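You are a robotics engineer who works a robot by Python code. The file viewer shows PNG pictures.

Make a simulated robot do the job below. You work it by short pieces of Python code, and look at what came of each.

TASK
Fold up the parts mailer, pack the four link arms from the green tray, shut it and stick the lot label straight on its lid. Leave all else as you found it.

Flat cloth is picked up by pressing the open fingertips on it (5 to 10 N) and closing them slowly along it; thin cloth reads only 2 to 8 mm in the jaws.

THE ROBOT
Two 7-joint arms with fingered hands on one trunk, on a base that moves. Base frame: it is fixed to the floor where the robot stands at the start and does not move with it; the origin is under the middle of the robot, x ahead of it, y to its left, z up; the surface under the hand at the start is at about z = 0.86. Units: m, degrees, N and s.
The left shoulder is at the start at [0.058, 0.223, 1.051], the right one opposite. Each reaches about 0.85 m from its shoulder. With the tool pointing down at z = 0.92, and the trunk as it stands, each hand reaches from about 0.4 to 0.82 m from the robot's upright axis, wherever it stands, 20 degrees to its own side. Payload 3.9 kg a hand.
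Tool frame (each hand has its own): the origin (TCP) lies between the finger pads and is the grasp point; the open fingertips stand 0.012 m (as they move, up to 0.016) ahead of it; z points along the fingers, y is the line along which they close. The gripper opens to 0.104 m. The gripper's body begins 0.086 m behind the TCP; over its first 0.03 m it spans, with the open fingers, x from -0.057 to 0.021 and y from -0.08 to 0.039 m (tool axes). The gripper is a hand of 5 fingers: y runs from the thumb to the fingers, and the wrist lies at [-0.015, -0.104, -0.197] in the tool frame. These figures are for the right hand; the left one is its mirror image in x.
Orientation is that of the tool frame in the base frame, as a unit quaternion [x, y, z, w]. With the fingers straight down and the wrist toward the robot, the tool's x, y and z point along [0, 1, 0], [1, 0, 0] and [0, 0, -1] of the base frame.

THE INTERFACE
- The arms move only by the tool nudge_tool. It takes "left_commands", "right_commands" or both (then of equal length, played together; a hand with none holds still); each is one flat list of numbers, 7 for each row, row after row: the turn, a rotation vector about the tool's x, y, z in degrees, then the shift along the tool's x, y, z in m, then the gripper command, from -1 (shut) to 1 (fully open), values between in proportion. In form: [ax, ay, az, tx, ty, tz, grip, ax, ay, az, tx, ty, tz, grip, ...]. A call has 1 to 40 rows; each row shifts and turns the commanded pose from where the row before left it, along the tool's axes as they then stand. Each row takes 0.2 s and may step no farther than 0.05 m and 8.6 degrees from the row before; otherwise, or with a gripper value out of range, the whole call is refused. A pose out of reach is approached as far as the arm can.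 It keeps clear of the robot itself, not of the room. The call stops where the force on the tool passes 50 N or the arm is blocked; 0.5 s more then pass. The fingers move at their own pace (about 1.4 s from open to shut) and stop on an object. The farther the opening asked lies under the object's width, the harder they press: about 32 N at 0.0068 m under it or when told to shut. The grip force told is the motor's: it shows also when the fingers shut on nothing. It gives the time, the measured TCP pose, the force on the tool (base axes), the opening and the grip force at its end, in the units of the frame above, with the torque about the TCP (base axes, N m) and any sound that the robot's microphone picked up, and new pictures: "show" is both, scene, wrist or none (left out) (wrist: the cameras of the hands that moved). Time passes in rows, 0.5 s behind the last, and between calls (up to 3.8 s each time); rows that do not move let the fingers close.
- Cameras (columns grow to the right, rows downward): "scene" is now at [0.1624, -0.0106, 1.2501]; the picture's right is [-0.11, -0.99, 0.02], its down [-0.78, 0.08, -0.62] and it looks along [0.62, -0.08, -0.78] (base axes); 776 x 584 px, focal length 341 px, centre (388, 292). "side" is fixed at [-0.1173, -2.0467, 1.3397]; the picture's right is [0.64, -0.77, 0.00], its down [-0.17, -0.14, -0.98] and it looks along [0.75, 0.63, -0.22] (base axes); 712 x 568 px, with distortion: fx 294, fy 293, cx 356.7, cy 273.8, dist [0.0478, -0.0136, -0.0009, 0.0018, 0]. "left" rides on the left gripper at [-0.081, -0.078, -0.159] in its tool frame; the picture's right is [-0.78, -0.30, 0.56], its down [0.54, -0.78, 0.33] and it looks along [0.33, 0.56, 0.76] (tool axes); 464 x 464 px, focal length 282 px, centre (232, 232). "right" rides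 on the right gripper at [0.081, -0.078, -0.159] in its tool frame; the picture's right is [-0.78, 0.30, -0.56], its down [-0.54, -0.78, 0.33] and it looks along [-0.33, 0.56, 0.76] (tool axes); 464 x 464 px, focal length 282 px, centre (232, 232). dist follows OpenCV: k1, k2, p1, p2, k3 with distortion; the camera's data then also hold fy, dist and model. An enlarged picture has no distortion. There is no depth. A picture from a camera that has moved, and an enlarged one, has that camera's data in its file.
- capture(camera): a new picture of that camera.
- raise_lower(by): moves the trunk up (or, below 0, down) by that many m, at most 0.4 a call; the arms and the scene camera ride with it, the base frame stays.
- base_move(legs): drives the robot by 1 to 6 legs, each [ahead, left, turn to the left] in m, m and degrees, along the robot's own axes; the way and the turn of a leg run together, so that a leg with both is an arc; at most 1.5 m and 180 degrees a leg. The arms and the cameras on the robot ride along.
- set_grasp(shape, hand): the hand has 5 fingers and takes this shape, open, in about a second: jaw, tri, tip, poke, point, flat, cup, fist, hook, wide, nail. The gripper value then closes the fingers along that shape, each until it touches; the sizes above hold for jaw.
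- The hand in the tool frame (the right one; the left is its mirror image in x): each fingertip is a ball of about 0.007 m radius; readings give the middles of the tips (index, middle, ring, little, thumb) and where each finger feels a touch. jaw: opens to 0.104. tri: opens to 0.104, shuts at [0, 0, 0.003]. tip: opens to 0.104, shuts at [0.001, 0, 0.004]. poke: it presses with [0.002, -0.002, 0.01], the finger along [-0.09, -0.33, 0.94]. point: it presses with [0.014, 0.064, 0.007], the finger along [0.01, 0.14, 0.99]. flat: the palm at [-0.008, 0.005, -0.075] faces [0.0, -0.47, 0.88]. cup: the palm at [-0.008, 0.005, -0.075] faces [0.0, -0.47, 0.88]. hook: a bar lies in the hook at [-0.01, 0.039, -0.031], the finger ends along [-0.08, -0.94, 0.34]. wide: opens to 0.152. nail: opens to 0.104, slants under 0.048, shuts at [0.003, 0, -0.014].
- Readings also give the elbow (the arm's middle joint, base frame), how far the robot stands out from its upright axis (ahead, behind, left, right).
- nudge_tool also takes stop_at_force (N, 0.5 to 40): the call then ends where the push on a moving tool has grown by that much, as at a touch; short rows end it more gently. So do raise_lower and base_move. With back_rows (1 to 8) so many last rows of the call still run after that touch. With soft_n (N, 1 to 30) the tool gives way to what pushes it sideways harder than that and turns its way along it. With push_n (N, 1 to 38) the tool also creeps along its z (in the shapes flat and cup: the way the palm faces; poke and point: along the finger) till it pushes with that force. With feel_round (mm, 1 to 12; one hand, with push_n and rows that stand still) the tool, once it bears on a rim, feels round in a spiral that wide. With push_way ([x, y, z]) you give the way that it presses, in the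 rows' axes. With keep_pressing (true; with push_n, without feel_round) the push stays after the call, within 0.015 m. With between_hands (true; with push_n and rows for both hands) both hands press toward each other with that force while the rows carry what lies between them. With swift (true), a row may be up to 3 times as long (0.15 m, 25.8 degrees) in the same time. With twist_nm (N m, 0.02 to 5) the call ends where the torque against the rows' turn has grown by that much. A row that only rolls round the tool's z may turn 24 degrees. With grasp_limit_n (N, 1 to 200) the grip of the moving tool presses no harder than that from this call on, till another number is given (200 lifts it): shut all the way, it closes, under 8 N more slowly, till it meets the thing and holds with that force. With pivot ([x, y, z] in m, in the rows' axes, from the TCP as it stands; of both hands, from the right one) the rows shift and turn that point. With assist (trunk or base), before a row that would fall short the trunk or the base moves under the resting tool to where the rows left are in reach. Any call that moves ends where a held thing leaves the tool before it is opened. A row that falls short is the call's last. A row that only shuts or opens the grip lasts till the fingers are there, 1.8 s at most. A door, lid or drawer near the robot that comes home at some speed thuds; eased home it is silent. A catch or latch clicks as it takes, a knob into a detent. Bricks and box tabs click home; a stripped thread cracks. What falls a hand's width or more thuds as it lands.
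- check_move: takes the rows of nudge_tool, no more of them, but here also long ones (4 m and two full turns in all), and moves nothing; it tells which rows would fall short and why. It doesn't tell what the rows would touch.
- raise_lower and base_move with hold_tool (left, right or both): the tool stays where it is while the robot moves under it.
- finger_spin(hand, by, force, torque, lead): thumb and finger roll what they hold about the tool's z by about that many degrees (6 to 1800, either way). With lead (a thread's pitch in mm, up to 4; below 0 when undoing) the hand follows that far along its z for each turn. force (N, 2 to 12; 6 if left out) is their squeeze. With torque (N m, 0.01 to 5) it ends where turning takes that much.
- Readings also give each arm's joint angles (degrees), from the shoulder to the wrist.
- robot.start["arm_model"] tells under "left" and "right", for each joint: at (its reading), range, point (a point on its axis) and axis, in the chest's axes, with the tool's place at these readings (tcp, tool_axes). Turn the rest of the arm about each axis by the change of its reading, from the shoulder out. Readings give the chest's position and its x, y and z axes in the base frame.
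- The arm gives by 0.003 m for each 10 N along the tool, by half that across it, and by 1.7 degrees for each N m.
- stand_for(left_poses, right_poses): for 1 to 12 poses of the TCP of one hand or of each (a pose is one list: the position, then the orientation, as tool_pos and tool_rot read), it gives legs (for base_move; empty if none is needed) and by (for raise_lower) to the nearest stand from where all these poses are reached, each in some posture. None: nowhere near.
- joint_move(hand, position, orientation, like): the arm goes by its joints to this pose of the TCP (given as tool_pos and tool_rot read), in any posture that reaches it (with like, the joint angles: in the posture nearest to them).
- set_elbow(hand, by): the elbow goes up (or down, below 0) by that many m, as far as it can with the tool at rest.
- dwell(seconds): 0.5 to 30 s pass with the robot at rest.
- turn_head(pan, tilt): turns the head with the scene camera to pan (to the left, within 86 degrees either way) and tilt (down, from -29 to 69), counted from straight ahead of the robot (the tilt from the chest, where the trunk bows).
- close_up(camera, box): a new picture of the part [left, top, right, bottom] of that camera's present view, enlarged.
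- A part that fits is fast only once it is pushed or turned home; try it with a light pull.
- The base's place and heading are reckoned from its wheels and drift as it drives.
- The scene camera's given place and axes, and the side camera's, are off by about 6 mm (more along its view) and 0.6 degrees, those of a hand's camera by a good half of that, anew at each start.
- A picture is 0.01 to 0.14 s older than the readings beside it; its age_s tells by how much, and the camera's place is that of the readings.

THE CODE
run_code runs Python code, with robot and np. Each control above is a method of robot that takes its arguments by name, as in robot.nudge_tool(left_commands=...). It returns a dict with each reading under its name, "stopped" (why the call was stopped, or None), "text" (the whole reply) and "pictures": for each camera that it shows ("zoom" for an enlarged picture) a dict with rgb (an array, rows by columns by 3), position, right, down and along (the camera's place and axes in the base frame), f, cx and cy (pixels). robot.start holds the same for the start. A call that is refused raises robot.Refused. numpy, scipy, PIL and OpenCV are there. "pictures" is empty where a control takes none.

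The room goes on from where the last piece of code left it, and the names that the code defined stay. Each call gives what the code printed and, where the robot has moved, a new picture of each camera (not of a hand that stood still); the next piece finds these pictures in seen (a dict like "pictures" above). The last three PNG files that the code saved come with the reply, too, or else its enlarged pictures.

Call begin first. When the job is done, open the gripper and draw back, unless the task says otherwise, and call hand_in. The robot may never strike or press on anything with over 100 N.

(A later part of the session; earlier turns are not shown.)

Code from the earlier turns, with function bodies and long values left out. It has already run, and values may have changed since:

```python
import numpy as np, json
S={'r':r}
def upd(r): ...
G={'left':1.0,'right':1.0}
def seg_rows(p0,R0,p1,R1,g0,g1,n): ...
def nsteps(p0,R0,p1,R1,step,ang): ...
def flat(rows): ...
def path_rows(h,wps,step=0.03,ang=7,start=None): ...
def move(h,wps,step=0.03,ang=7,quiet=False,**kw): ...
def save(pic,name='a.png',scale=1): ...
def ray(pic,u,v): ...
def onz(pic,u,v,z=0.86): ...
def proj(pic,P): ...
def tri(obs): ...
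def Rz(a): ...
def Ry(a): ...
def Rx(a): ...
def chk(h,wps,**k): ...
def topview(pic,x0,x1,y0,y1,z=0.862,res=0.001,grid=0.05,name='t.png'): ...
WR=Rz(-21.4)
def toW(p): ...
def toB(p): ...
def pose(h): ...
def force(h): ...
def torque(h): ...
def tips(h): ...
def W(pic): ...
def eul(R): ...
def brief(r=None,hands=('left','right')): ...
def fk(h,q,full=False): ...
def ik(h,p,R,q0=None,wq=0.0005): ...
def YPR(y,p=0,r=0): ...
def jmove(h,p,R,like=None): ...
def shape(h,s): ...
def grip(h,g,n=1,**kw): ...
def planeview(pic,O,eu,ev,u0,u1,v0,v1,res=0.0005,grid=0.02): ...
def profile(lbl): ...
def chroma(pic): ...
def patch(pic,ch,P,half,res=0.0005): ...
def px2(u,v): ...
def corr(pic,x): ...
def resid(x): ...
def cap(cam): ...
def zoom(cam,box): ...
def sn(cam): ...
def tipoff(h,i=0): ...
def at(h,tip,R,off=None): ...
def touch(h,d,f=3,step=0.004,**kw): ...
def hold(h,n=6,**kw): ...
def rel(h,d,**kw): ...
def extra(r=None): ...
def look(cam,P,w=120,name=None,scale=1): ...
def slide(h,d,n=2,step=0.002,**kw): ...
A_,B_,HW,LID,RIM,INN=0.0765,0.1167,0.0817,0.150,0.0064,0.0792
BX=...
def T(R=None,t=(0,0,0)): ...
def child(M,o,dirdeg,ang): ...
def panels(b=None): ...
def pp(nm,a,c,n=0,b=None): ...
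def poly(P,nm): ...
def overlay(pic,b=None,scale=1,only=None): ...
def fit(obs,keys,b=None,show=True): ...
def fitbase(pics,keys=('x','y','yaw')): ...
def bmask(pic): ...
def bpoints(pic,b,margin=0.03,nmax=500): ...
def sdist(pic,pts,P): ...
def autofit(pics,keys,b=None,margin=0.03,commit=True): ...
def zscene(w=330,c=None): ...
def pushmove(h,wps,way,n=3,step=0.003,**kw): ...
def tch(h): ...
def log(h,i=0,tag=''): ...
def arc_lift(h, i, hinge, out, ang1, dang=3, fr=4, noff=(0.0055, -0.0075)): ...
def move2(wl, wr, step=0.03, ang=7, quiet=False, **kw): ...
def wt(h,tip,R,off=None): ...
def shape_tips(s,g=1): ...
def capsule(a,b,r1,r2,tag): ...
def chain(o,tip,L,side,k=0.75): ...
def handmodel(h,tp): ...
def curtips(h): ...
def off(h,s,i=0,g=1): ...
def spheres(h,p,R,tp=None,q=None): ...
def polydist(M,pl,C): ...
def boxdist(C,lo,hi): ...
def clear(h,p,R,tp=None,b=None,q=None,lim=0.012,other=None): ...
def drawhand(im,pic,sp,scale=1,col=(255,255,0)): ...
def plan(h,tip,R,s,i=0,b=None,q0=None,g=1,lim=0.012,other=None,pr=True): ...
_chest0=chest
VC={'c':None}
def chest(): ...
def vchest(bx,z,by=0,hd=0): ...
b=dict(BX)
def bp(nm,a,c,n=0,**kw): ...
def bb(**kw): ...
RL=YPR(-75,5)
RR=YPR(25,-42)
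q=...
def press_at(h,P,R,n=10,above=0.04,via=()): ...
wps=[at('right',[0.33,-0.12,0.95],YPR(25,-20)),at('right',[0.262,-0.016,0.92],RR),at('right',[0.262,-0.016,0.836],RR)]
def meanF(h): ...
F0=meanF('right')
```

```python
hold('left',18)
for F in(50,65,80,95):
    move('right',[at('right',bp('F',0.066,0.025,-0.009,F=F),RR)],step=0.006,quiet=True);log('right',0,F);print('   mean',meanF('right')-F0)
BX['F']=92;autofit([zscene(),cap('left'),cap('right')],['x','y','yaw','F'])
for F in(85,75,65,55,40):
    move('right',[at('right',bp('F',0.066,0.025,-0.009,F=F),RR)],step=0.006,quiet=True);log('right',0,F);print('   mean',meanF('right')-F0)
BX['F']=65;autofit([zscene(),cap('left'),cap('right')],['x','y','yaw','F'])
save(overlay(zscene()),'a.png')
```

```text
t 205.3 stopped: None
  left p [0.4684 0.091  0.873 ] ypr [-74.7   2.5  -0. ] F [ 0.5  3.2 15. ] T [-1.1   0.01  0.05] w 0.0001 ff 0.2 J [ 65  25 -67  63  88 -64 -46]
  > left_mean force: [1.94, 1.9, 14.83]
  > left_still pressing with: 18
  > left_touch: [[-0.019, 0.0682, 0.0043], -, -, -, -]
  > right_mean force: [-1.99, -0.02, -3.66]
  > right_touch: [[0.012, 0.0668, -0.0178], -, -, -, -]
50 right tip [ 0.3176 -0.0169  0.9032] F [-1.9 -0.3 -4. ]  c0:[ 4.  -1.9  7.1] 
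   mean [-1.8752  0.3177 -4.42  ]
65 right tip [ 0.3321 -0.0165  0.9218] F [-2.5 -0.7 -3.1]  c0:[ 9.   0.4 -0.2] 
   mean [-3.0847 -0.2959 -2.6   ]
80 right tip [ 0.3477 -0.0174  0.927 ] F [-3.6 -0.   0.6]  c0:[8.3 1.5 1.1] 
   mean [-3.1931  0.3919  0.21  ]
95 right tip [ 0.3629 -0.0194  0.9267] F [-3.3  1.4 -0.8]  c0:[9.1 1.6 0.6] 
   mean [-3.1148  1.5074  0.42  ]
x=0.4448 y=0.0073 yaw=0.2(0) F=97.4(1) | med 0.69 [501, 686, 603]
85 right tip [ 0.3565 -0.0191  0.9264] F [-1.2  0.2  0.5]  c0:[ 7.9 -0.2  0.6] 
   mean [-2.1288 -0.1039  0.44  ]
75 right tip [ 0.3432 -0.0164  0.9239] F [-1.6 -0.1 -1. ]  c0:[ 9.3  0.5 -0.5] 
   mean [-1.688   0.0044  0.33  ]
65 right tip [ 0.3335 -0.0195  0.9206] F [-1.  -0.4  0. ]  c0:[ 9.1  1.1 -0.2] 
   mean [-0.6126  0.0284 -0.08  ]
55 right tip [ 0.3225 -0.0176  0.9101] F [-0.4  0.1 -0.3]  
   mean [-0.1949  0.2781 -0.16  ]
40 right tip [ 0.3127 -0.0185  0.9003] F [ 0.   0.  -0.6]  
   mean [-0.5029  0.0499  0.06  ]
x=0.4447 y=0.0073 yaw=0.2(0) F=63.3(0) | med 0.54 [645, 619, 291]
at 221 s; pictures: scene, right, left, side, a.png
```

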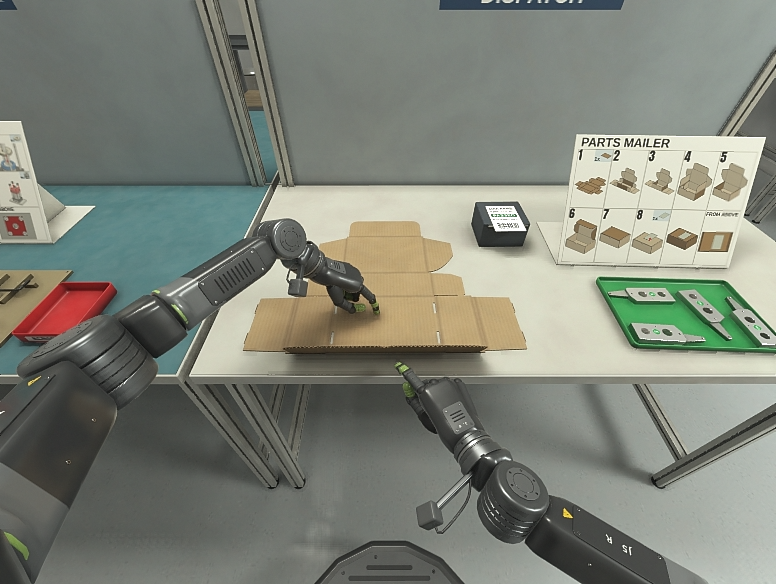

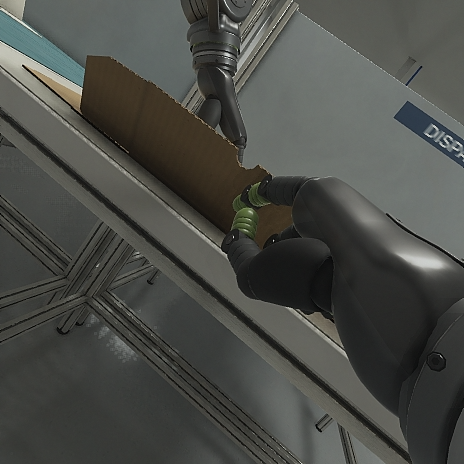

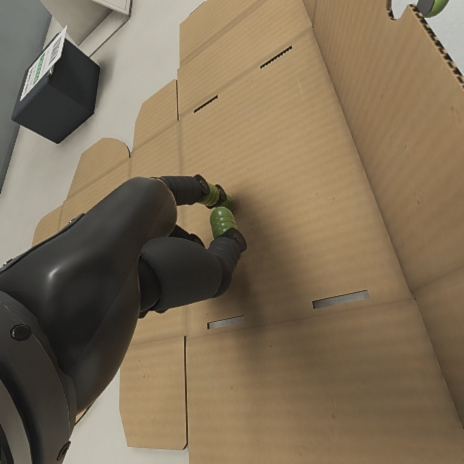

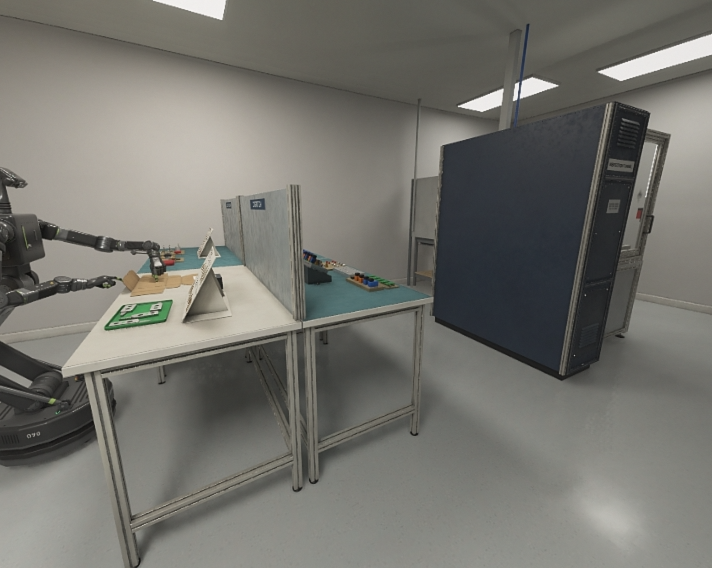

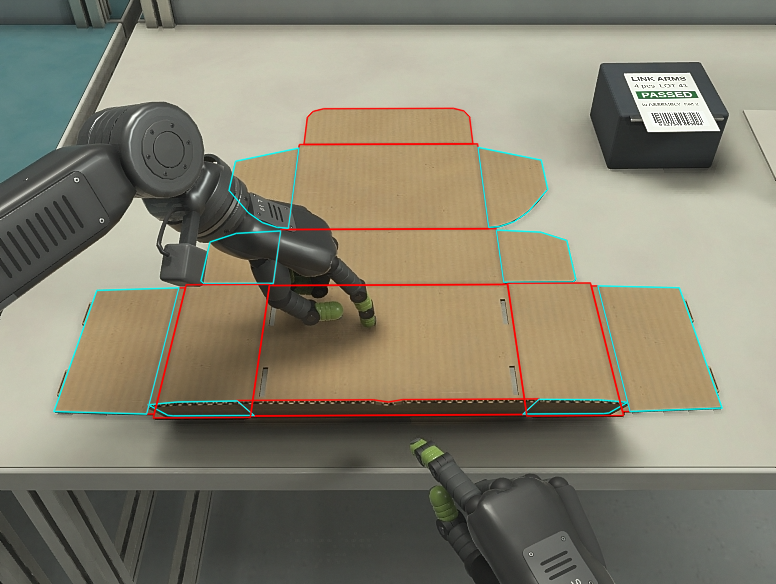

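```python
def arc(h,nm,key,angs,a,c,n,R,step=0.008,o=None,**kw):
    return move(h,[at(h,bp(nm,a,c,n,**{key:A}),R(A) if callable(R) else R,o) for A in angs],step=step,quiet=True,**kw)
arc('right','F','F',[60,75,90,105,116,126],0.066,0.025,-0.009,RR);log('right');print(meanF('right')-F0)
BX['F']=126;autofit([zscene(),cap('left'),cap('right')],['x','y','yaw','F'])
upd(robot.dwell(seconds=2));print(meanF('right')-F0)
arc('right','F','F',[116,105,90,75,60],0.066,0.025,-0.009,RR);log('right')
BX['F']=92;autofit([zscene(),cap('left'),cap('right')],['x','y','yaw','F'])
upd(robot.dwell(seconds=15))
autofit([zscene(),cap('left'),cap('right')],['x','y','yaw','F'])
save(overlay(zscene()),'a.png')
```

```text
right tip [ 0.3984 -0.0144  0.9231] F [-3.5  0.   0.1]  c0:[9.4 0.7 0.5] 
[-3.349  0.406  1.23 ]
x=0.4442 y=0.0076 yaw=0.2(0) F=125.3(0) | med 0.5 [503, 905, 626]
[-1.3809  0.3718  3.01  ]
 right tip [ 0.3289 -0.0187  0.9155] F [ 0.1 -0.1 -0.1]  
x=0.4443 y=0.0075 yaw=0.2(0) F=93.5(1) | med 0.76 [545, 458, 501]
x=0.4441 y=0.0075 yaw=0.2(0) F=93.7(1) | med 0.73 [539, 725, 500]
at 246 s; pictures: scene, right, side, a.png
```

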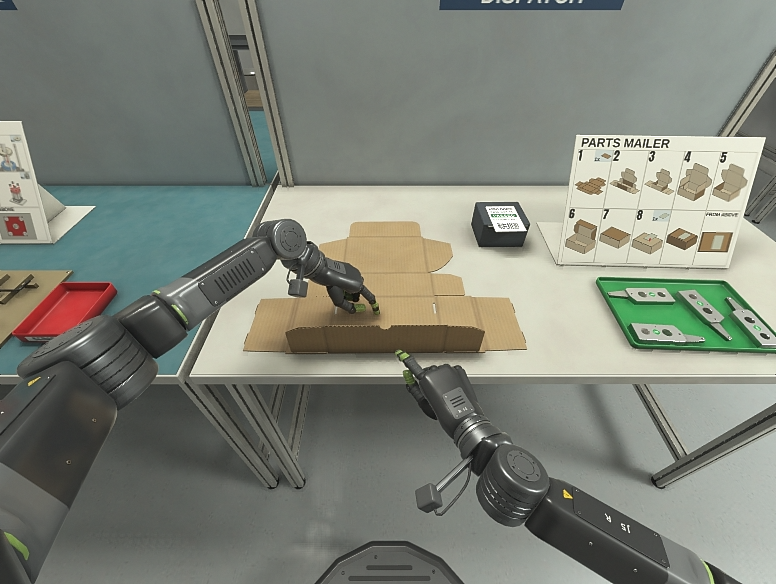

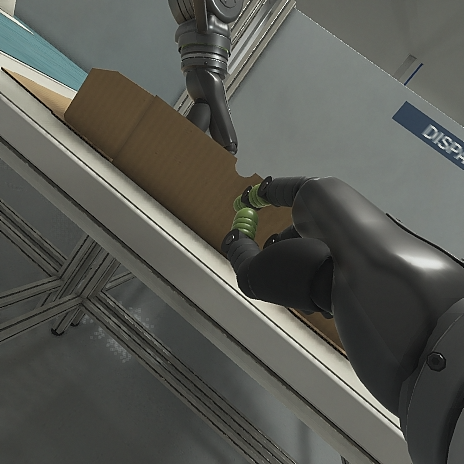

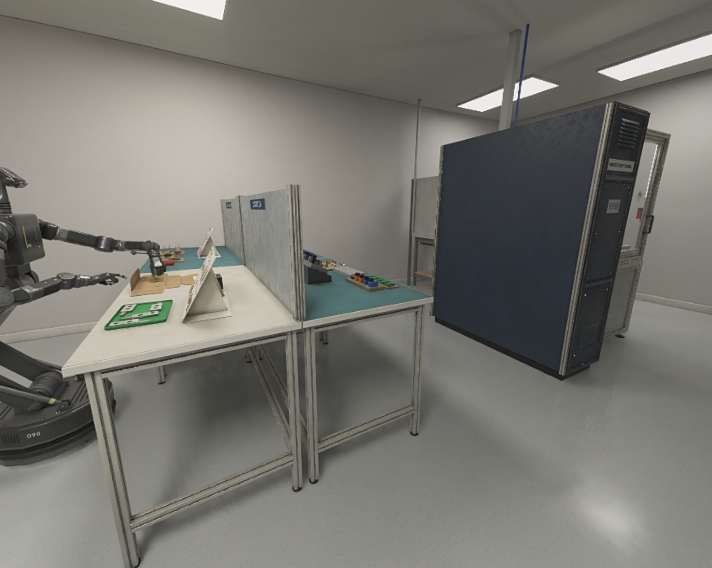

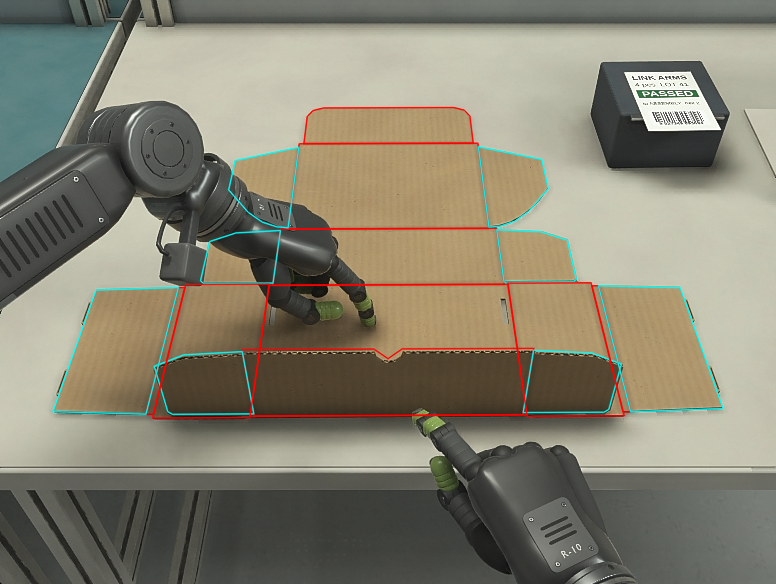

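```python
BX['F']=92.5
def bridge(h_):
    a=np.degrees(np.arcsin(h_/0.46));xf=BX['x']+0.3837
    return bb(pitch=a,x=xf-0.3837*np.cos(np.radians(a)),z=0.862+0.3837*np.sin(np.radians(a)))
b=bridge(0.12);print(b['pitch'],pp('F',0.06,0.03,0,b),pp('F',0.06,0.03,0))
for bx,z in((0.02,1.17),(0.04,1.13)):
    vchest(bx,z);print('--',bx,z)
    for yw,rl in((-75,-5),(-82,-3)):plan('left',[0.675,0.13,0.871],YPR(yw,-22,rl),'flat',1,b=b,q0=[60,30,-70,50,90,-50,-60])
    for b_ in(BX,b): plan('right',pp('F',0.055,0.025,-0.008,b_),YPR(0,b_['pitch']),'jaw',4,b=b_,g=-1,q0=[50,30,-70,120,20,-80,60])
    for B in(0,60,126):plan('right',bp('base',-0.012,-0.02,0.007),YPR(0,0),'jaw',1,b=bb(B=B),q0=[50,30,-70,120,20,-80,60])
    q=[60,30,-70,50,90,-50,-60]
    for B in(15,30,45,60,90,126):
        q=plan('left',bp('lid',0.07,0.11,-0.012,B=B),Ry(-min(B,70)*0.8)@YPR(-80,-22,0),'flat',1,b=bb(B=B),q0=q)
VC['c']=None
```

```text
15.12166531490902 [ 0.4018 -0.0227  1.0392] [ 0.3703 -0.0228  0.9219]
-- 0.02 1.17
left [0.675 0.13  0.871] [-75. -22.  -5.] [  72   17  -51    7  115  -82 -100] SHORT 0.003 1 {'wL': 'r1:1 m1:2 r2:3', 'table': 'l3:2 m3:4 r3:5'}
left [0.675 0.13  0.871] [-82. -22.  -3.] [  72   17  -53    7  116  -83 -105] SHORT 0.013 4 {'wL': 'r1:-2 m1:-1 l2:-1', 'table': 'm3:4 l3:4 r3:5'}
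right [ 0.362 -0.018  0.917] [0. 0. 0.] [  67   20  -78  132   33 -114   92]  {'F': 't3:-1 m3:0 i3:0'}
right [ 0.393 -0.018  1.037] [ 0.  15.1  0. ] [  85   19  -65  116   69 -114   86]  {'F': 't3:-1 m3:0 i3:0'}
right [ 0.432 -0.013  0.869] [0. 0. 0.] [  48   16  -71  127   14 -114   77]  {'base': 'm3:0 i3:1 r3:5', 'F': 'palm:4', 'table': 'm3:2 i3:3 t3:4'}
right [ 0.432 -0.013  0.869] [0. 0. 0.] [  48   16  -71  127   14 -114   77]  {'base': 'm3:0 i3:1 r3:5', 'F': 'palm:4', 'table': 'm3:2 i3:3 t3:4'}
right [ 0.432 -0.013  0.869] [0. 0. 0.] [  48   16  -71  127   14 -114   77]  {'base': 'm3:0 i3:1 r3:5', 'F': 'palm:4', 'table': 'm3:2 i3:3 t3:4'}
left [0.67  0.118 0.89 ] [-85.  -23.6  12.9] [  63   26  -47   32  115  -72 -104]  {'eBL': 't3:7', 'lid': 'm3:4 i3:6 m2:11', 'wL': 'm2:-8 r2:-8 i2:-8'}
left [0.658 0.118 0.927] [-90.3 -24.1  26. ] [  57   34  -43   52  115  -64 -104]  {'eBL': 't3:9', 'lid': 'm3:4 i3:5 m2:11', 'wL': 'r2:-9 l2:-8 m2:-8'}
left [0.636 0.118 0.961] [-95.6 -23.4  39.1] [  50   39  -38   67  116  -56 -108]  {'eBL': 't3:11', 'lid': 'm3:4 i3:5 m2:11', 'wL': 'm2:-8 r2:-8 l2:-7'}
left [0.606 0.118 0.987] [-100.6  -21.7   52. ] [  43   43  -33   80  117  -49 -115]  {'lid': 'm3:4 i3:4 m2:11', 'wL': 'l2:-9 r2:-9 m2:-8'}
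left [0.532 0.118 1.014] [-103.6  -20.1   60.4] [  28   52  -25  100  119  -41 -117]  {'lid': 'i3:3 m3:4 m2:11', 'wL': 'r1:-8 m2:-8 i3:-6'}
left [0.441 0.117 0.992] [-103.6  -20.1   60.4] [   4   61  -13  117  125  -32 -124]  {'lid': 'm3:4 i3:7 m2:11', 'wL': 'm1:-9 m2:-9 m3:-1'}
-- 0.04 1.13
left [0.675 0.13  0.871] [-75. -22.  -5.] [ 65  33 -50  45 116 -76 -80]  {'wL': 'r1:1 m1:2 r2:3', 'table': 'l3:2 m3:4 r3:5'}
left [0.675 0.13  0.871] [-82. -22.  -3.] [ 71  26 -50  28 115 -85 -92]  {'wL': 'r1:-2 m1:-1 l2:-1', 'table': 'm3:4 l3:4 r3:5'}
right [ 0.362 -0.018  0.917] [0. 0. 0.] [  85   18  -84  137   50 -114  108]  {'F': 't3:-1 m3:0 i3:0'}
right [ 0.393 -0.018  1.037] [ 0.  15.1  0. ] [  97   19  -66  118   80 -114   93]  {'F': 't3:-1 m3:0 i3:0'}
right [ 0.432 -0.013  0.869] [0. 0. 0.] [  75   16  -87  134   37 -114  104]  {'base': 'm3:0 i3:1 r3:5', 'F': 'palm:4', 'table': 'm3:2 i3:3 t3:4'}
right [ 0.432 -0.013  0.869] [0. 0. 0.] [  75   16  -87  134   37 -114  104]  {'base': 'm3:0 i3:1 r3:5', 'F': 'palm:4', 'table': 'm3:2 i3:3 t3:4'}
right [ 0.432 -0.013  0.869] [0. 0. 0.] [  75   16  -87  134   37 -114  104]  {'base': 'm3:0 i3:1 r3:5', 'F': 'palm:4', 'table': 'm3:2 i3:3 t3:4'}
left [0.67  0.118 0.89 ] [-85.  -23.6  12.9] [ 61  36 -47  56 115 -68 -90]  {'eBL': 't3:7', 'lid': 'm3:4 i3:6 m2:11', 'wL': 'm2:-8 r2:-8 i2:-8'}
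left [0.658 0.118 0.927] [-90.3 -24.1  26. ] [ 57  41 -43  69 115 -60 -94]  {'eBL': 't3:9', 'lid': 'm3:4 i3:5 m2:11', 'wL': 'r2:-9 l2:-8 m2:-8'}
left [0.636 0.118 0.961] [-95.6 -23.4  39.1] [ 51  46 -39  80 115 -53 -99]  {'eBL': 't3:11', 'lid': 'm3:4 i3:5 m2:11', 'wL': 'm2:-8 r2:-8 l2:-7'}
left [0.606 0.118 0.987] [-100.6  -21.7   52. ] [  44   50  -32   91  116  -46 -107]  {'lid': 'm3:4 i3:4 m2:11', 'wL': 'l2:-9 r2:-9 m2:-8'}
left [0.532 0.118 1.014] [-103.6  -20.1   60.4] [  29   60  -23  110  120  -37 -110]  {'lid': 'i3:3 m3:4 m2:11', 'wL': 'r1:-8 m2:-8 i3:-6'}
left [0.441 0.117 0.992] [-103.6  -20.1   60.4] [  -3   69   -4  126  129  -27 -121]  {'lid': 'm3:4 i3:7 m2:11', 'wL': 'm1:-9 m2:-9 m3:-1'}
at 246 s; pictures: none, as the robot has not moved
```

```python
rel('left',[0,0,0.03],quiet=True)
move2([at('left',[0.5,0.22,1.02],YPR(-50,-10))],[at('right',[0.30,-0.12,1.03],YPR(20,-15))],quiet=True)
def base_pose():
    x,y,hd=S['r']['robot x, y, heading'];p=toW([x,y,0]);return p[0],p[1],hd+21.4
def base_to(x,y,hd,**kw):
    x0,y0,h0=base_pose();legs=[]
    d=Rz(-h0)@np.array([x-x0,y-y0,0])
    if np.linalg.norm(d)>0.003: legs.append([float(d[0]),float(d[1]),0])
    if abs(hd-h0)>0.5: legs.append([0,0,float(hd-h0)])
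    r=upd(robot.base_move(legs=legs,**kw));print('base',np.round(base_pose(),3),r['stopped']);return r
base_to(-0.01,0,-15)
upd(robot.raise_lower(by=-0.035));print(chest()[0])
upd(robot.turn_head(pan=15,tilt=46))
brief()
autofit([zscene(),cap('left'),cap('right')],['x','y','yaw','F'])
b=bridge(0.12)
plan('left',[0.675,0.13,0.871],YPR(-80,-22,-3),'flat',1,b=b)
for b_ in(BX,b): plan('right',pp('F',0.055,0.025,-0.008,b_),YPR(0,b_['pitch']*0.6),'jaw',4,b=b_,g=-1)
```

```text
base [ -0.004  -0.    -15.1  ] None
[-0.0246  0.0049  1.1786]
t 253.2 stopped: None
  left p [0.5933 0.0586 0.9271] ypr [-74.2  -4.7   0.7] F [0.1 0.1 0.2] T [ 0.02 -0.07 -0.01] w 0.0 ff 0.1 J [ 55  38 -37  81  79 -75 -36]
  right p [ 0.3237 -0.1921  0.9068] ypr [  7.5 -27.2   0.8] F [-0.4 -0.1  0. ] T [ 0.01 -0.01 -0.03] w 0.0959 ff 0.0 J [  2  35 -31 144   2 -63  32]
x=0.4448 y=0.0064 yaw=0.3(0) F=89.5(1) | med 0.89 [572, 591, 446]
left [0.675 0.13  0.871] [-80. -22.  -3.] [  66   31  -26    7   97  -87 -105] SHORT 0.003 1 {'wL': 'r1:-1 m1:1 l2:1', 'table': 'm3:4 l3:4 r3:5'}
right [ 0.36  -0.019  0.917] [0. 0. 0.] [  42   -1  -59  117    8 -111   51]  {'F': 't3:-1 m3:0 i3:0'}
right [ 0.391 -0.019  1.037] [0.  9.1 0. ] [  75    0  -60  104   48 -114   66]  {'F': 't3:-1 m3:0 i3:0'}
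at 253 s; pictures: scene, right, left, side, 349_zoom.png
```

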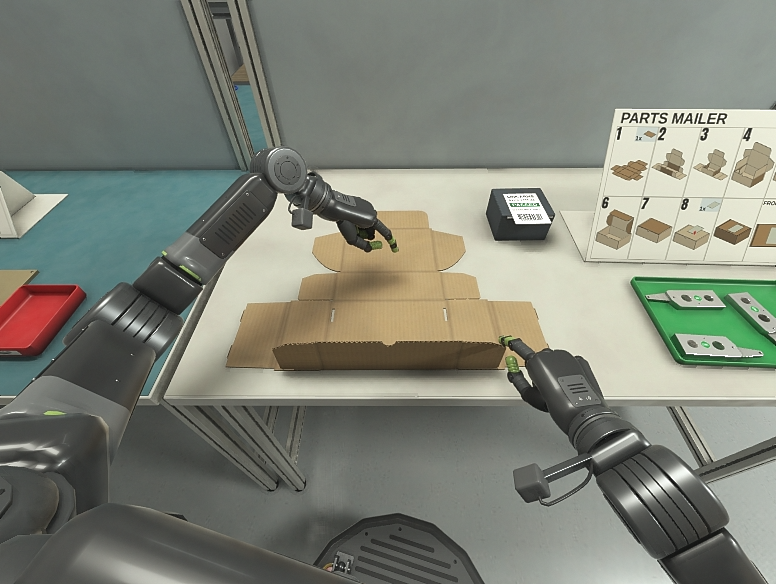

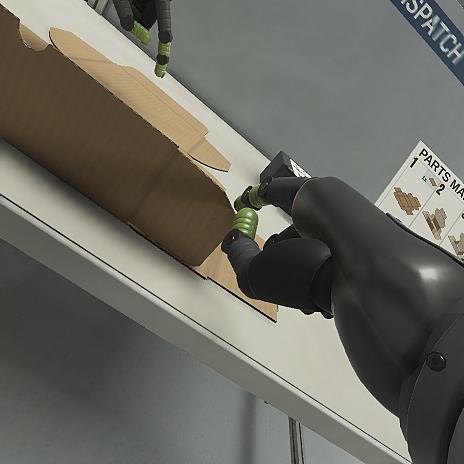

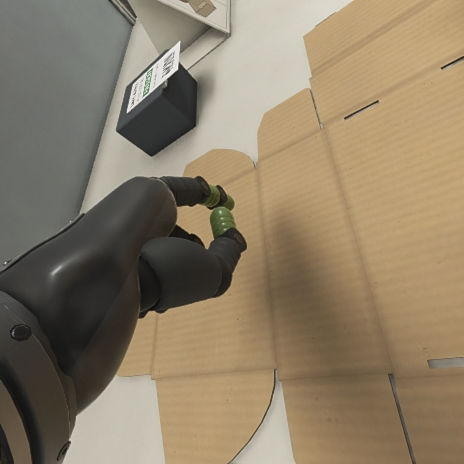

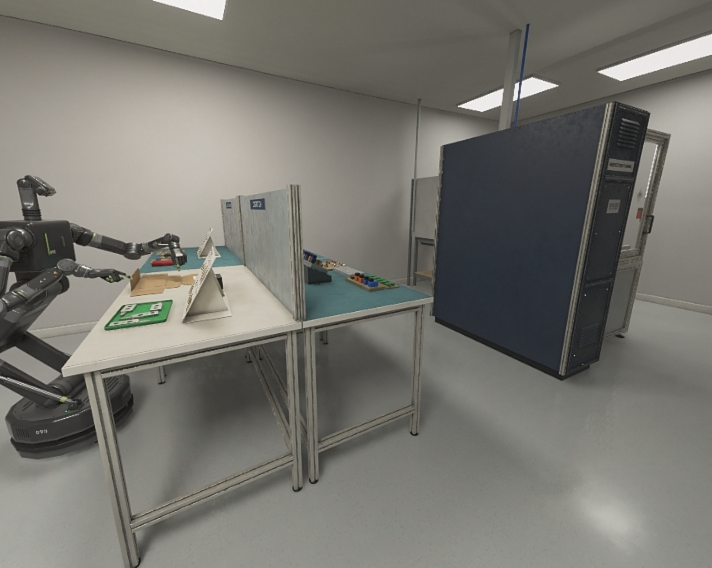

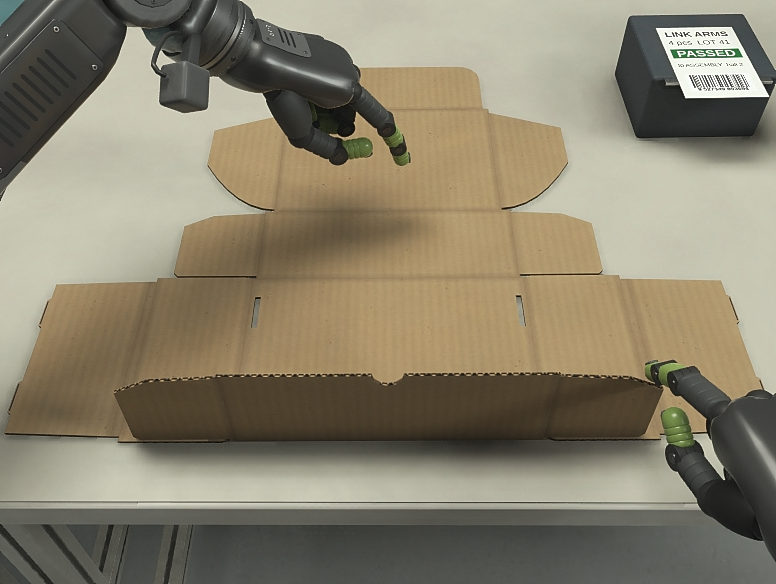

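```python
_move=move;_move2=move2
def warn(r,h,wps):
    tg=[w for w in wps if w and w[0] is not None]
    e=np.linalg.norm(pose(h)[0]-np.array(tg[-1][0])) if tg else 0
    for l in r['text'].split('\n'):
        if any(s in l for s in('short','sound','heard','click','thud')): print('  !!',l[:260])
    if e>0.006: print('  !! %s off target by %.3f'%(h,e),r['stopped'] and r['stopped'][:120])
def move(h,wps,step=0.03,ang=7,quiet=True,**kw):
    r=_move(h,wps,step,ang,quiet,**kw)
    if 'stop_at_force' not in kw and 'push_n' not in kw: warn(r,h,wps)
    else: warn(r,h,[])
    return r
def move2(wl,wr,step=0.03,ang=7,quiet=True,**kw):
    r=_move2(wl,wr,step,ang,quiet,**kw);warn(r,'left',wl);warn(r,'right',wr);return r
p,R=pose('right')
move('right',[(p+[0,0,0.03],YPR(5,-15)),([0.37,-0.12,1.02],YPR(0,0))])
move('left',[([0.58,0.2,0.98],YPR(-70,-15))])
shape('left','flat');shape('right','jaw');grip('right',-0.3)
brief()
```

```text
!! right hand out of reach, approached as far as the arm can: row 1 (row 1: joint 4 at its end (1 is at the shoulder); short by 0.014 m and 5.0 degrees)
  !! right off target by 0.141 None
t 260.8 stopped: None
  left p [0.5796 0.1993 0.9811] ypr [-69.8 -14.6   0.2] F [ 0.2 -0.7 -0.2] T [-0.01  0.05  0.  ] w 0.096 ff 0.1 J [ 42  57 -20  86  98 -74 -46]
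  right p [ 0.3239 -0.1921  0.9069] ypr [  7.5 -26.5   0.7] F [-0.1 -0.5  0.9] T [-0.03 -0.01  0.01] w 0.0356 ff 0.1 J [  3  35 -31 144   3 -64  32]
at 261 s; pictures: scene, right, left, side
```

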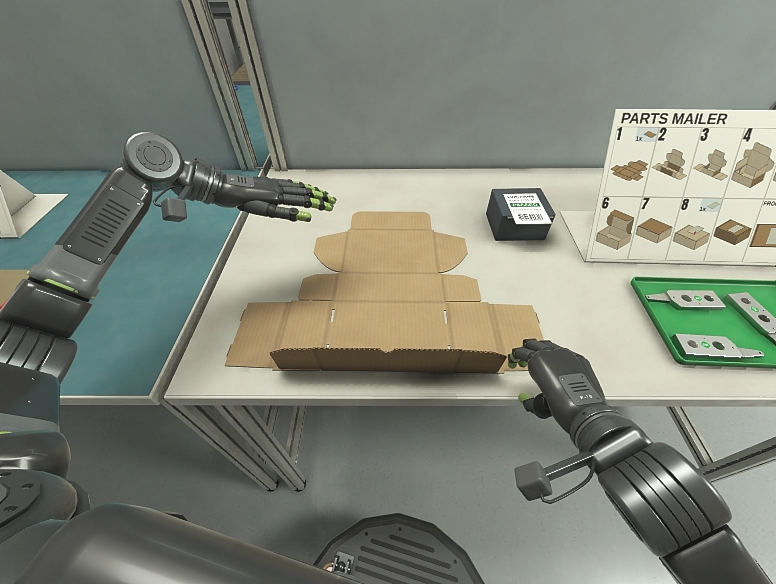

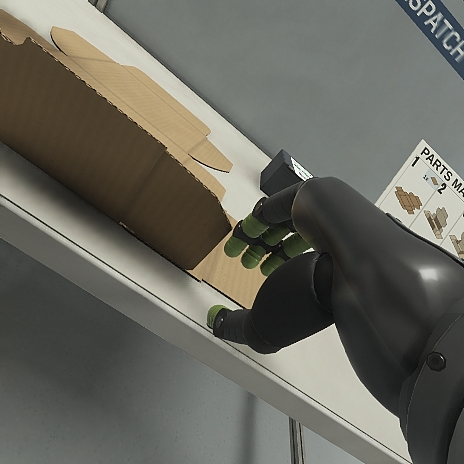

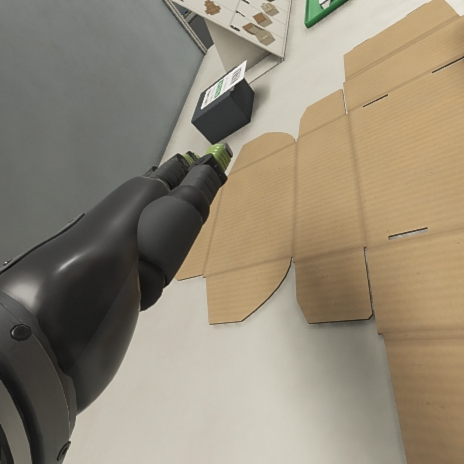

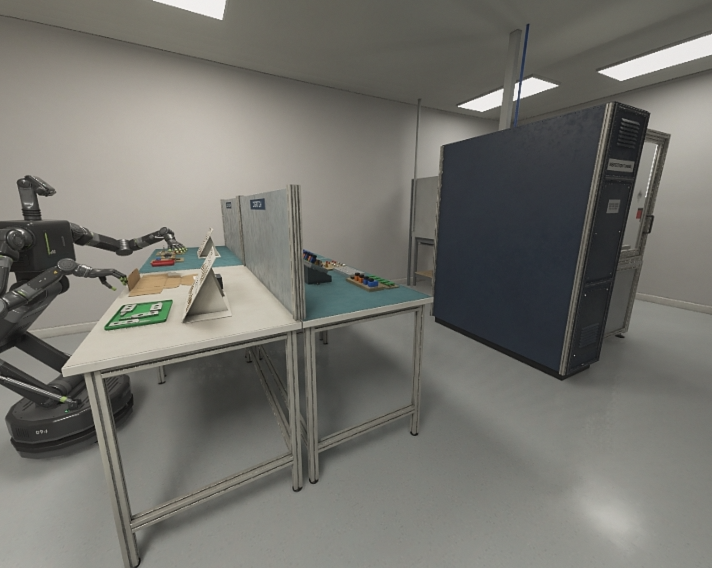

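```python
class Short(Exception): pass
def precheck(**cm):
    n=len(next(iter(cm.values())))
    t=robot.check_move(**{k:flat(v[:40]) for k,v in cm.items()})['text']
    if 'would fall short' in t: raise Short([l for l in t.split('\n') if 'short' in l])
def move(h,wps,step=0.03,ang=7,quiet=True,check=True,**kw):
    g0=G[h];rows=path_rows(h,wps,step,ang)
    for i in range(0,len(rows),40):
        if check:
            try: precheck(**{h+'_commands':rows[i:i+40]})
            except Short: G[h]=g0;raise
        r=upd(robot.nudge_tool(**{h+'_commands':flat(rows[i:i+40])},**kw))
        if r['stopped'] or 'out of reach' in r['text']: break
    if not quiet: brief(r,(h,)); extra(r)
    warn(r,h,wps if 'stop_at_force' not in kw and 'push_n' not in kw else [])
    if 'out of reach' in r['text'] or (r['stopped'] and 'stop_at_force' not in kw): raise Short(r['stopped'] or 'out of reach')
    return r
def move2(wl,wr,step=0.03,ang=7,quiet=True,**kw):
    st={h:pose(h) for h in('left','right')};rows={'left':[],'right':[]}
    for a,b in zip(wl,wr):
        tg={}
        for h,w in(('left',a),('right',b)):
            p0,R0=st[h];w=w or (None,)
            tg[h]=(p0 if w[0] is None else np.array(w[0],float),R0 if len(w)<2 or w[1] is None else w[1])
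            if len(w)>2 and w[2] is not None: G[h]=w[2]
        n=max(nsteps(*st[h],*tg[h],step,ang) for h in tg)
        for h in tg: rows[h]+=seg_rows(*st[h],*tg[h],G[h],G[h],n);st[h]=tg[h]
    for i in range(0,len(rows['left']),40):
        precheck(left_commands=rows['left'][i:i+40],right_commands=rows['right'][i:i+40])
        r=upd(robot.nudge_tool(left_commands=flat(rows['left'][i:i+40]),right_commands=flat(rows['right'][i:i+40]),**kw))
        if r['stopped'] or 'out of reach' in r['text']: break
    if not quiet: brief(r);extra(r)
    if 'stop_at_force' not in kw: warn(r,'left',wl);warn(r,'right',wr)
    if 'out of reach' in r['text'] or (r['stopped'] and 'stop_at_force' not in kw): raise Short(r['stopped'] or 'out of reach')
    return r
p,R=pose('right')
move('right',[(p+[0.008,-0.03,0],R),(p+[0.06,-0.05,0.01],YPR(8,-15)),([0.40,-0.2,1.0],YPR(5,0)),([0.38,-0.03,0.99],YPR(0,0))])
brief()
autofit([zscene(),cap('left'),cap('right')],['x','y','yaw','F','eFR'])
save(overlay(zscene()),'a.png')
```

```text
t 264.7 stopped: None
  left p [0.5801 0.1991 0.9806] ypr [-69.8 -14.6   0. ] F [ 0.4  0.1 -0.6] T [ 0.01 -0.04  0.01] w 0.096 ff 0.1 J [ 42  57 -20  86  98 -74 -45]
  right p [ 0.3795 -0.0313  0.991 ] ypr [ 0.1  0.3 -0.2] F [0.3 0.1 0.9] T [ 0.01 -0.02 -0.02] w 0.0356 ff 0.0 J [  79   10  -76  117   46 -103   80]
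x=0.4417 y=0.0087 yaw=-1.0(0) F=89.5(30) eFR=0.0(30) | med 0.64 [543, 703, 552]
at 265 s; pictures: scene, right, side, a.png
```

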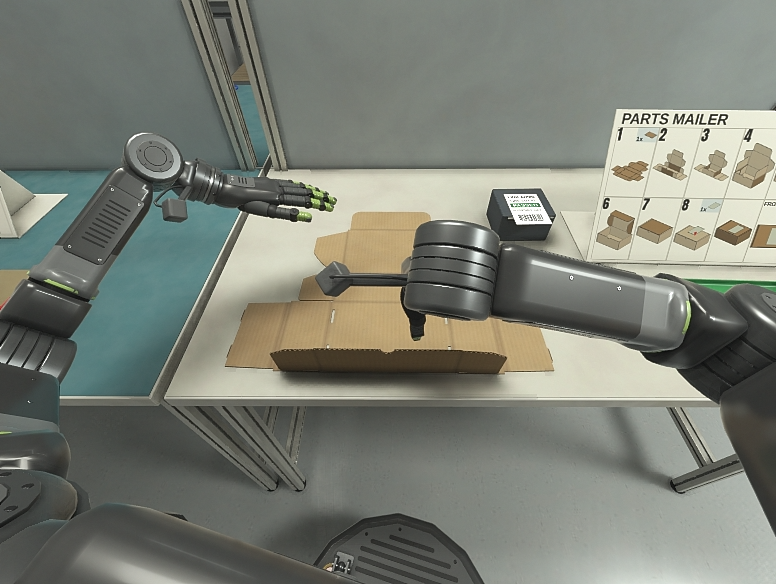

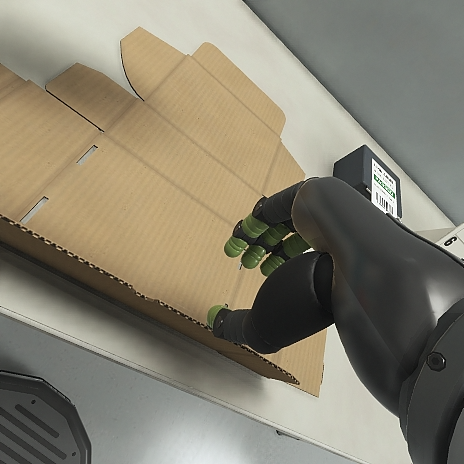

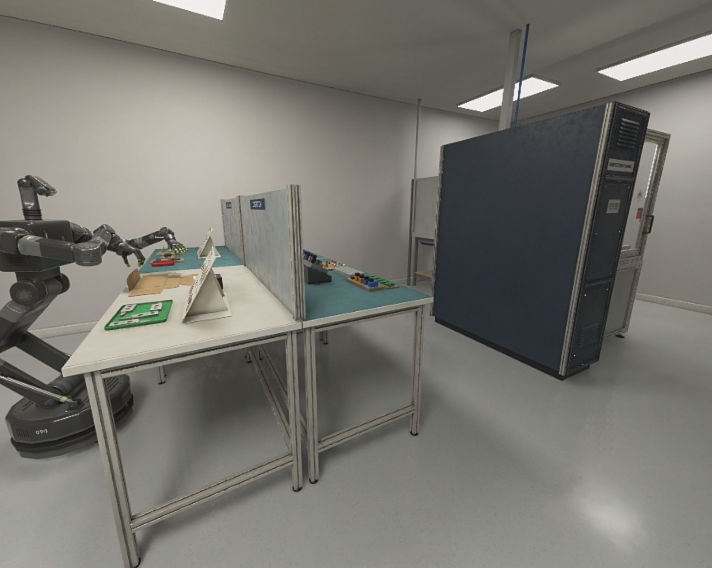

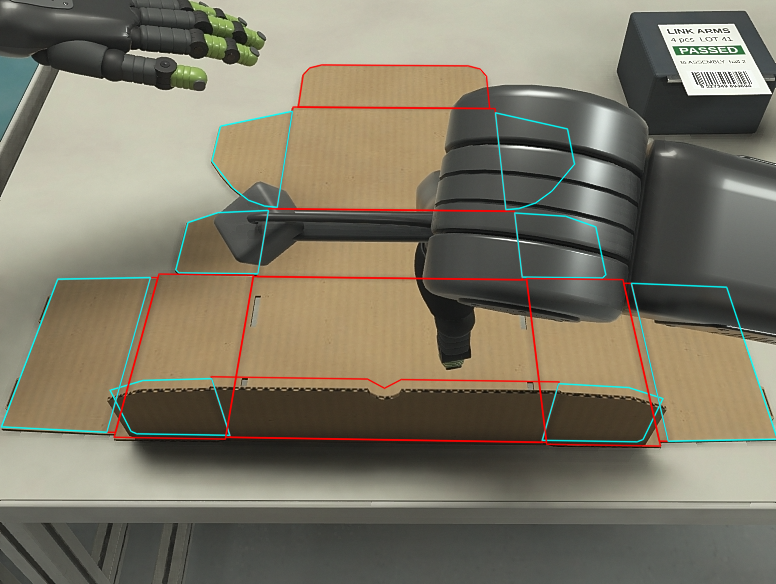

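```python
ZS=zscene()
BX['eFR']=0
BX.update(fit([(ZS,'F',(HW-.011,0),(384,398))],['F']))
Pw=bp('F',0.054,0.0,-0.001)
R=YPR(-1,-3)
move('right',[(Pw+[0,0,0.06],R),(Pw+[0,0,0.004],R)])
grip('right',-1,grasp_limit_n=14);brief(hands=('right',));print(tch('right'))
# left hand waits beside the wing
RLf=YPR(-78,-22,-3);oM=off('left','flat',1)
move('left',[at('left',[0.665,0.235,0.93],RLf,oM),at('left',[0.665,0.235,0.878],RLf,oM)])
BX['F']=87
wps=[]
for hh in(0.01,0.04,0.08,0.12):
    b=bridge(hh);wps.append((pp('F',0.054,0,-0.001,b)+[0,0,0.004],YPR(-1,-3+b['pitch']*0.6)))
move('right',wps,step=0.012);log('right')
b=autofit([zscene(),cap('left'),cap('right')],['x','y','z','yaw','pitch','roll','B','lid'],b=bridge(0.12),commit=False)
save(overlay(cap('left'),b,2),'a.png')
```

```text
{'F': 83.4} err mm 0.2
t 267.9 stopped: None
  right p [0.3587 0.0102 0.9195] ypr [-1.2 -3.   0.2] F [0.5 1.  0. ] T [-0.07  0.02  0.09] w 0.0 ff 13.9 J [ 80   4 -93 117  37 -98  96]
[[0.0057, 0.0015, 0.004], [-0.0112, 0.0011, 0.0045], None, [-0.0434, -0.0003, -0.0106], [0.0004, -0.0025, 0.0033]]
Traceback (most recent call last):
  File "code43", line 11, in <module>
    move('left',[at('left',[0.665,0.235,0.93],RLf,oM),at('left',[0.665,0.235,0.878],RLf,oM)])
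    ~~~~^^^^^^^^^^^^^^^^^^^^^^^^^^^^^^^^^^^^^^^^^^^^^^^^^^^^^^^^^^^^^^^^^^^^^^^^^^^^^^^^^^^^^
  File "code42", line 11, in move
    try: precheck(**{h+'_commands':rows[i:i+40]})
         ~~~~~~~~^^^^^^^^^^^^^^^^^^^^^^^^^^^^^^^^
  File "code42", line 6, in precheck
    if 'would fall short' in t: raise Short([l for l in t.split('\n') if 'short' in l])
                                ^^^^^^^^^^^^^^^^^^^^^^^^^^^^^^^^^^^^^^^^^^^^^^^^^^^^^^^
Short: ['left hand would fall short: row 6, 7, 8 (row 6: the arm is stretched; short by 0.009 m and 1.0 degrees; the last pose is in reach with the trunk moved by -0.15 m; with assist the robot looks for a place from which the rows are in reach)']
at 268 s; pictures: scene, right, side, 369_zoom.png
```

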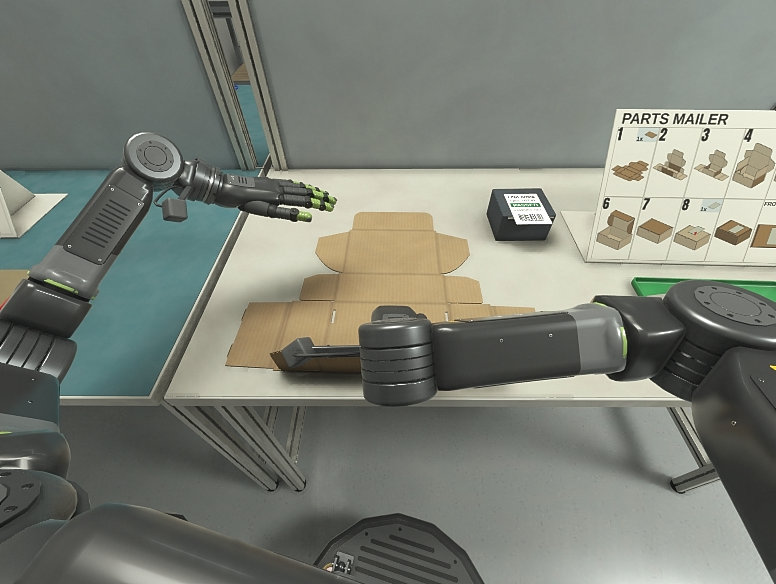

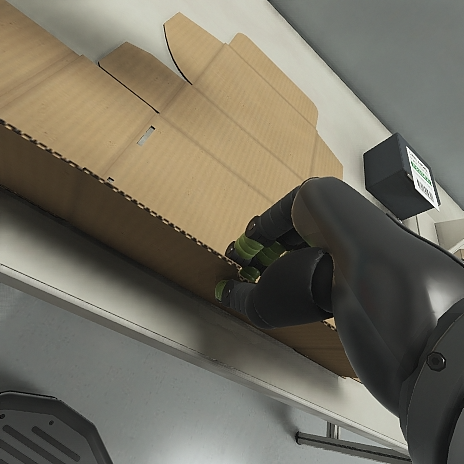

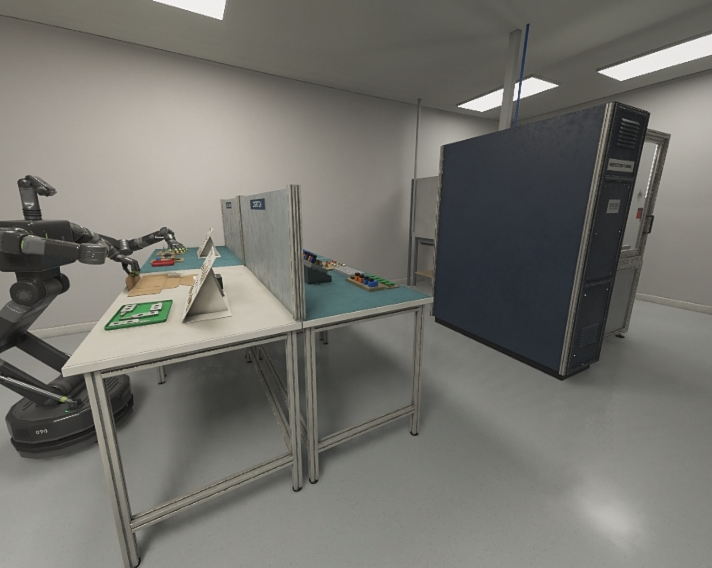

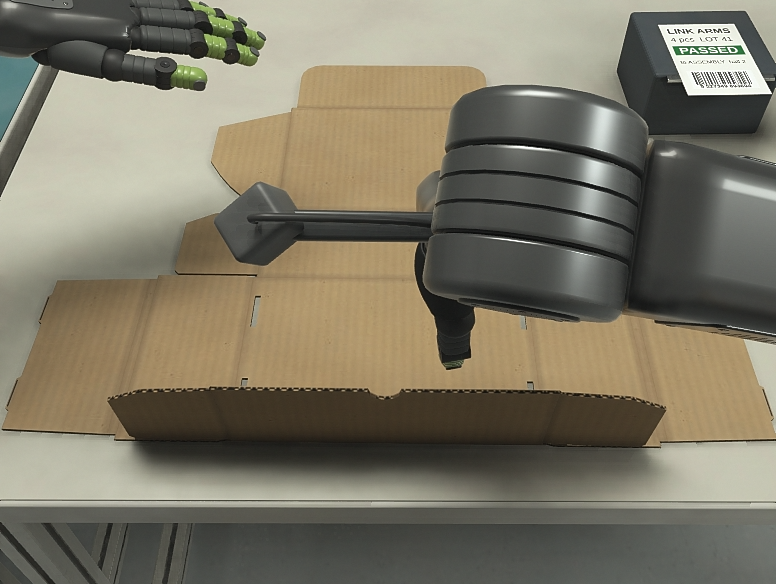

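```python
rel('right',[-0.038,0,0.004],step=0.006)
BX['x']-=0.038;BX['F']=87
autofit([zscene(),cap('left'),cap('right')],['x','y','yaw'])
p0=pose('right')[0];d0=p0-bp('F',0.054,0,-0.001);print(d0)
wps=[]
for hh in(0.02,0.05,0.08,0.12):
    b=bridge(hh);wps.append((pp('F',0.054,0,-0.001,b)+d0,YPR(-1,-3+b['pitch']*0.6)))
move('right',wps,step=0.012);log('right')
move('left',[at('left',[0.625,0.235,0.93],RLf,oM),at('left',[0.625,0.235,0.878],RLf,oM)])
b=autofit([zscene(),cap('left'),cap('right')],['x','y','z','yaw','pitch','roll','B','lid'],b=bridge(0.12),commit=False)
save(overlay(cap('left'),b,2),'a.png')
```

```text
x=0.4022 y=0.0001 yaw=-7.6(0) | med 0.85 [468, 740, 523]
[-0.0019  0.0014  0.0076]
 right tip [0.3581 0.0159 1.0383] F [ 0.1 -0.4 -1.8]  c0:[-3.1  0.7  0.7] c1:[-4.8  0.8  1.7] c3:[-5.5 -0.3  0.8] c4:[ 6.1 -0.  -1.2] 
x=0.4148 y=-0.0033 z=0.9616 yaw=-8.1(0) pitch=16.1(0) roll=0.6(0) B=-0.5(1) lid=2.2(1) | med 0.68 [410, 232, 489]
at 276 s; pictures: scene, right, left, side, a.png
```

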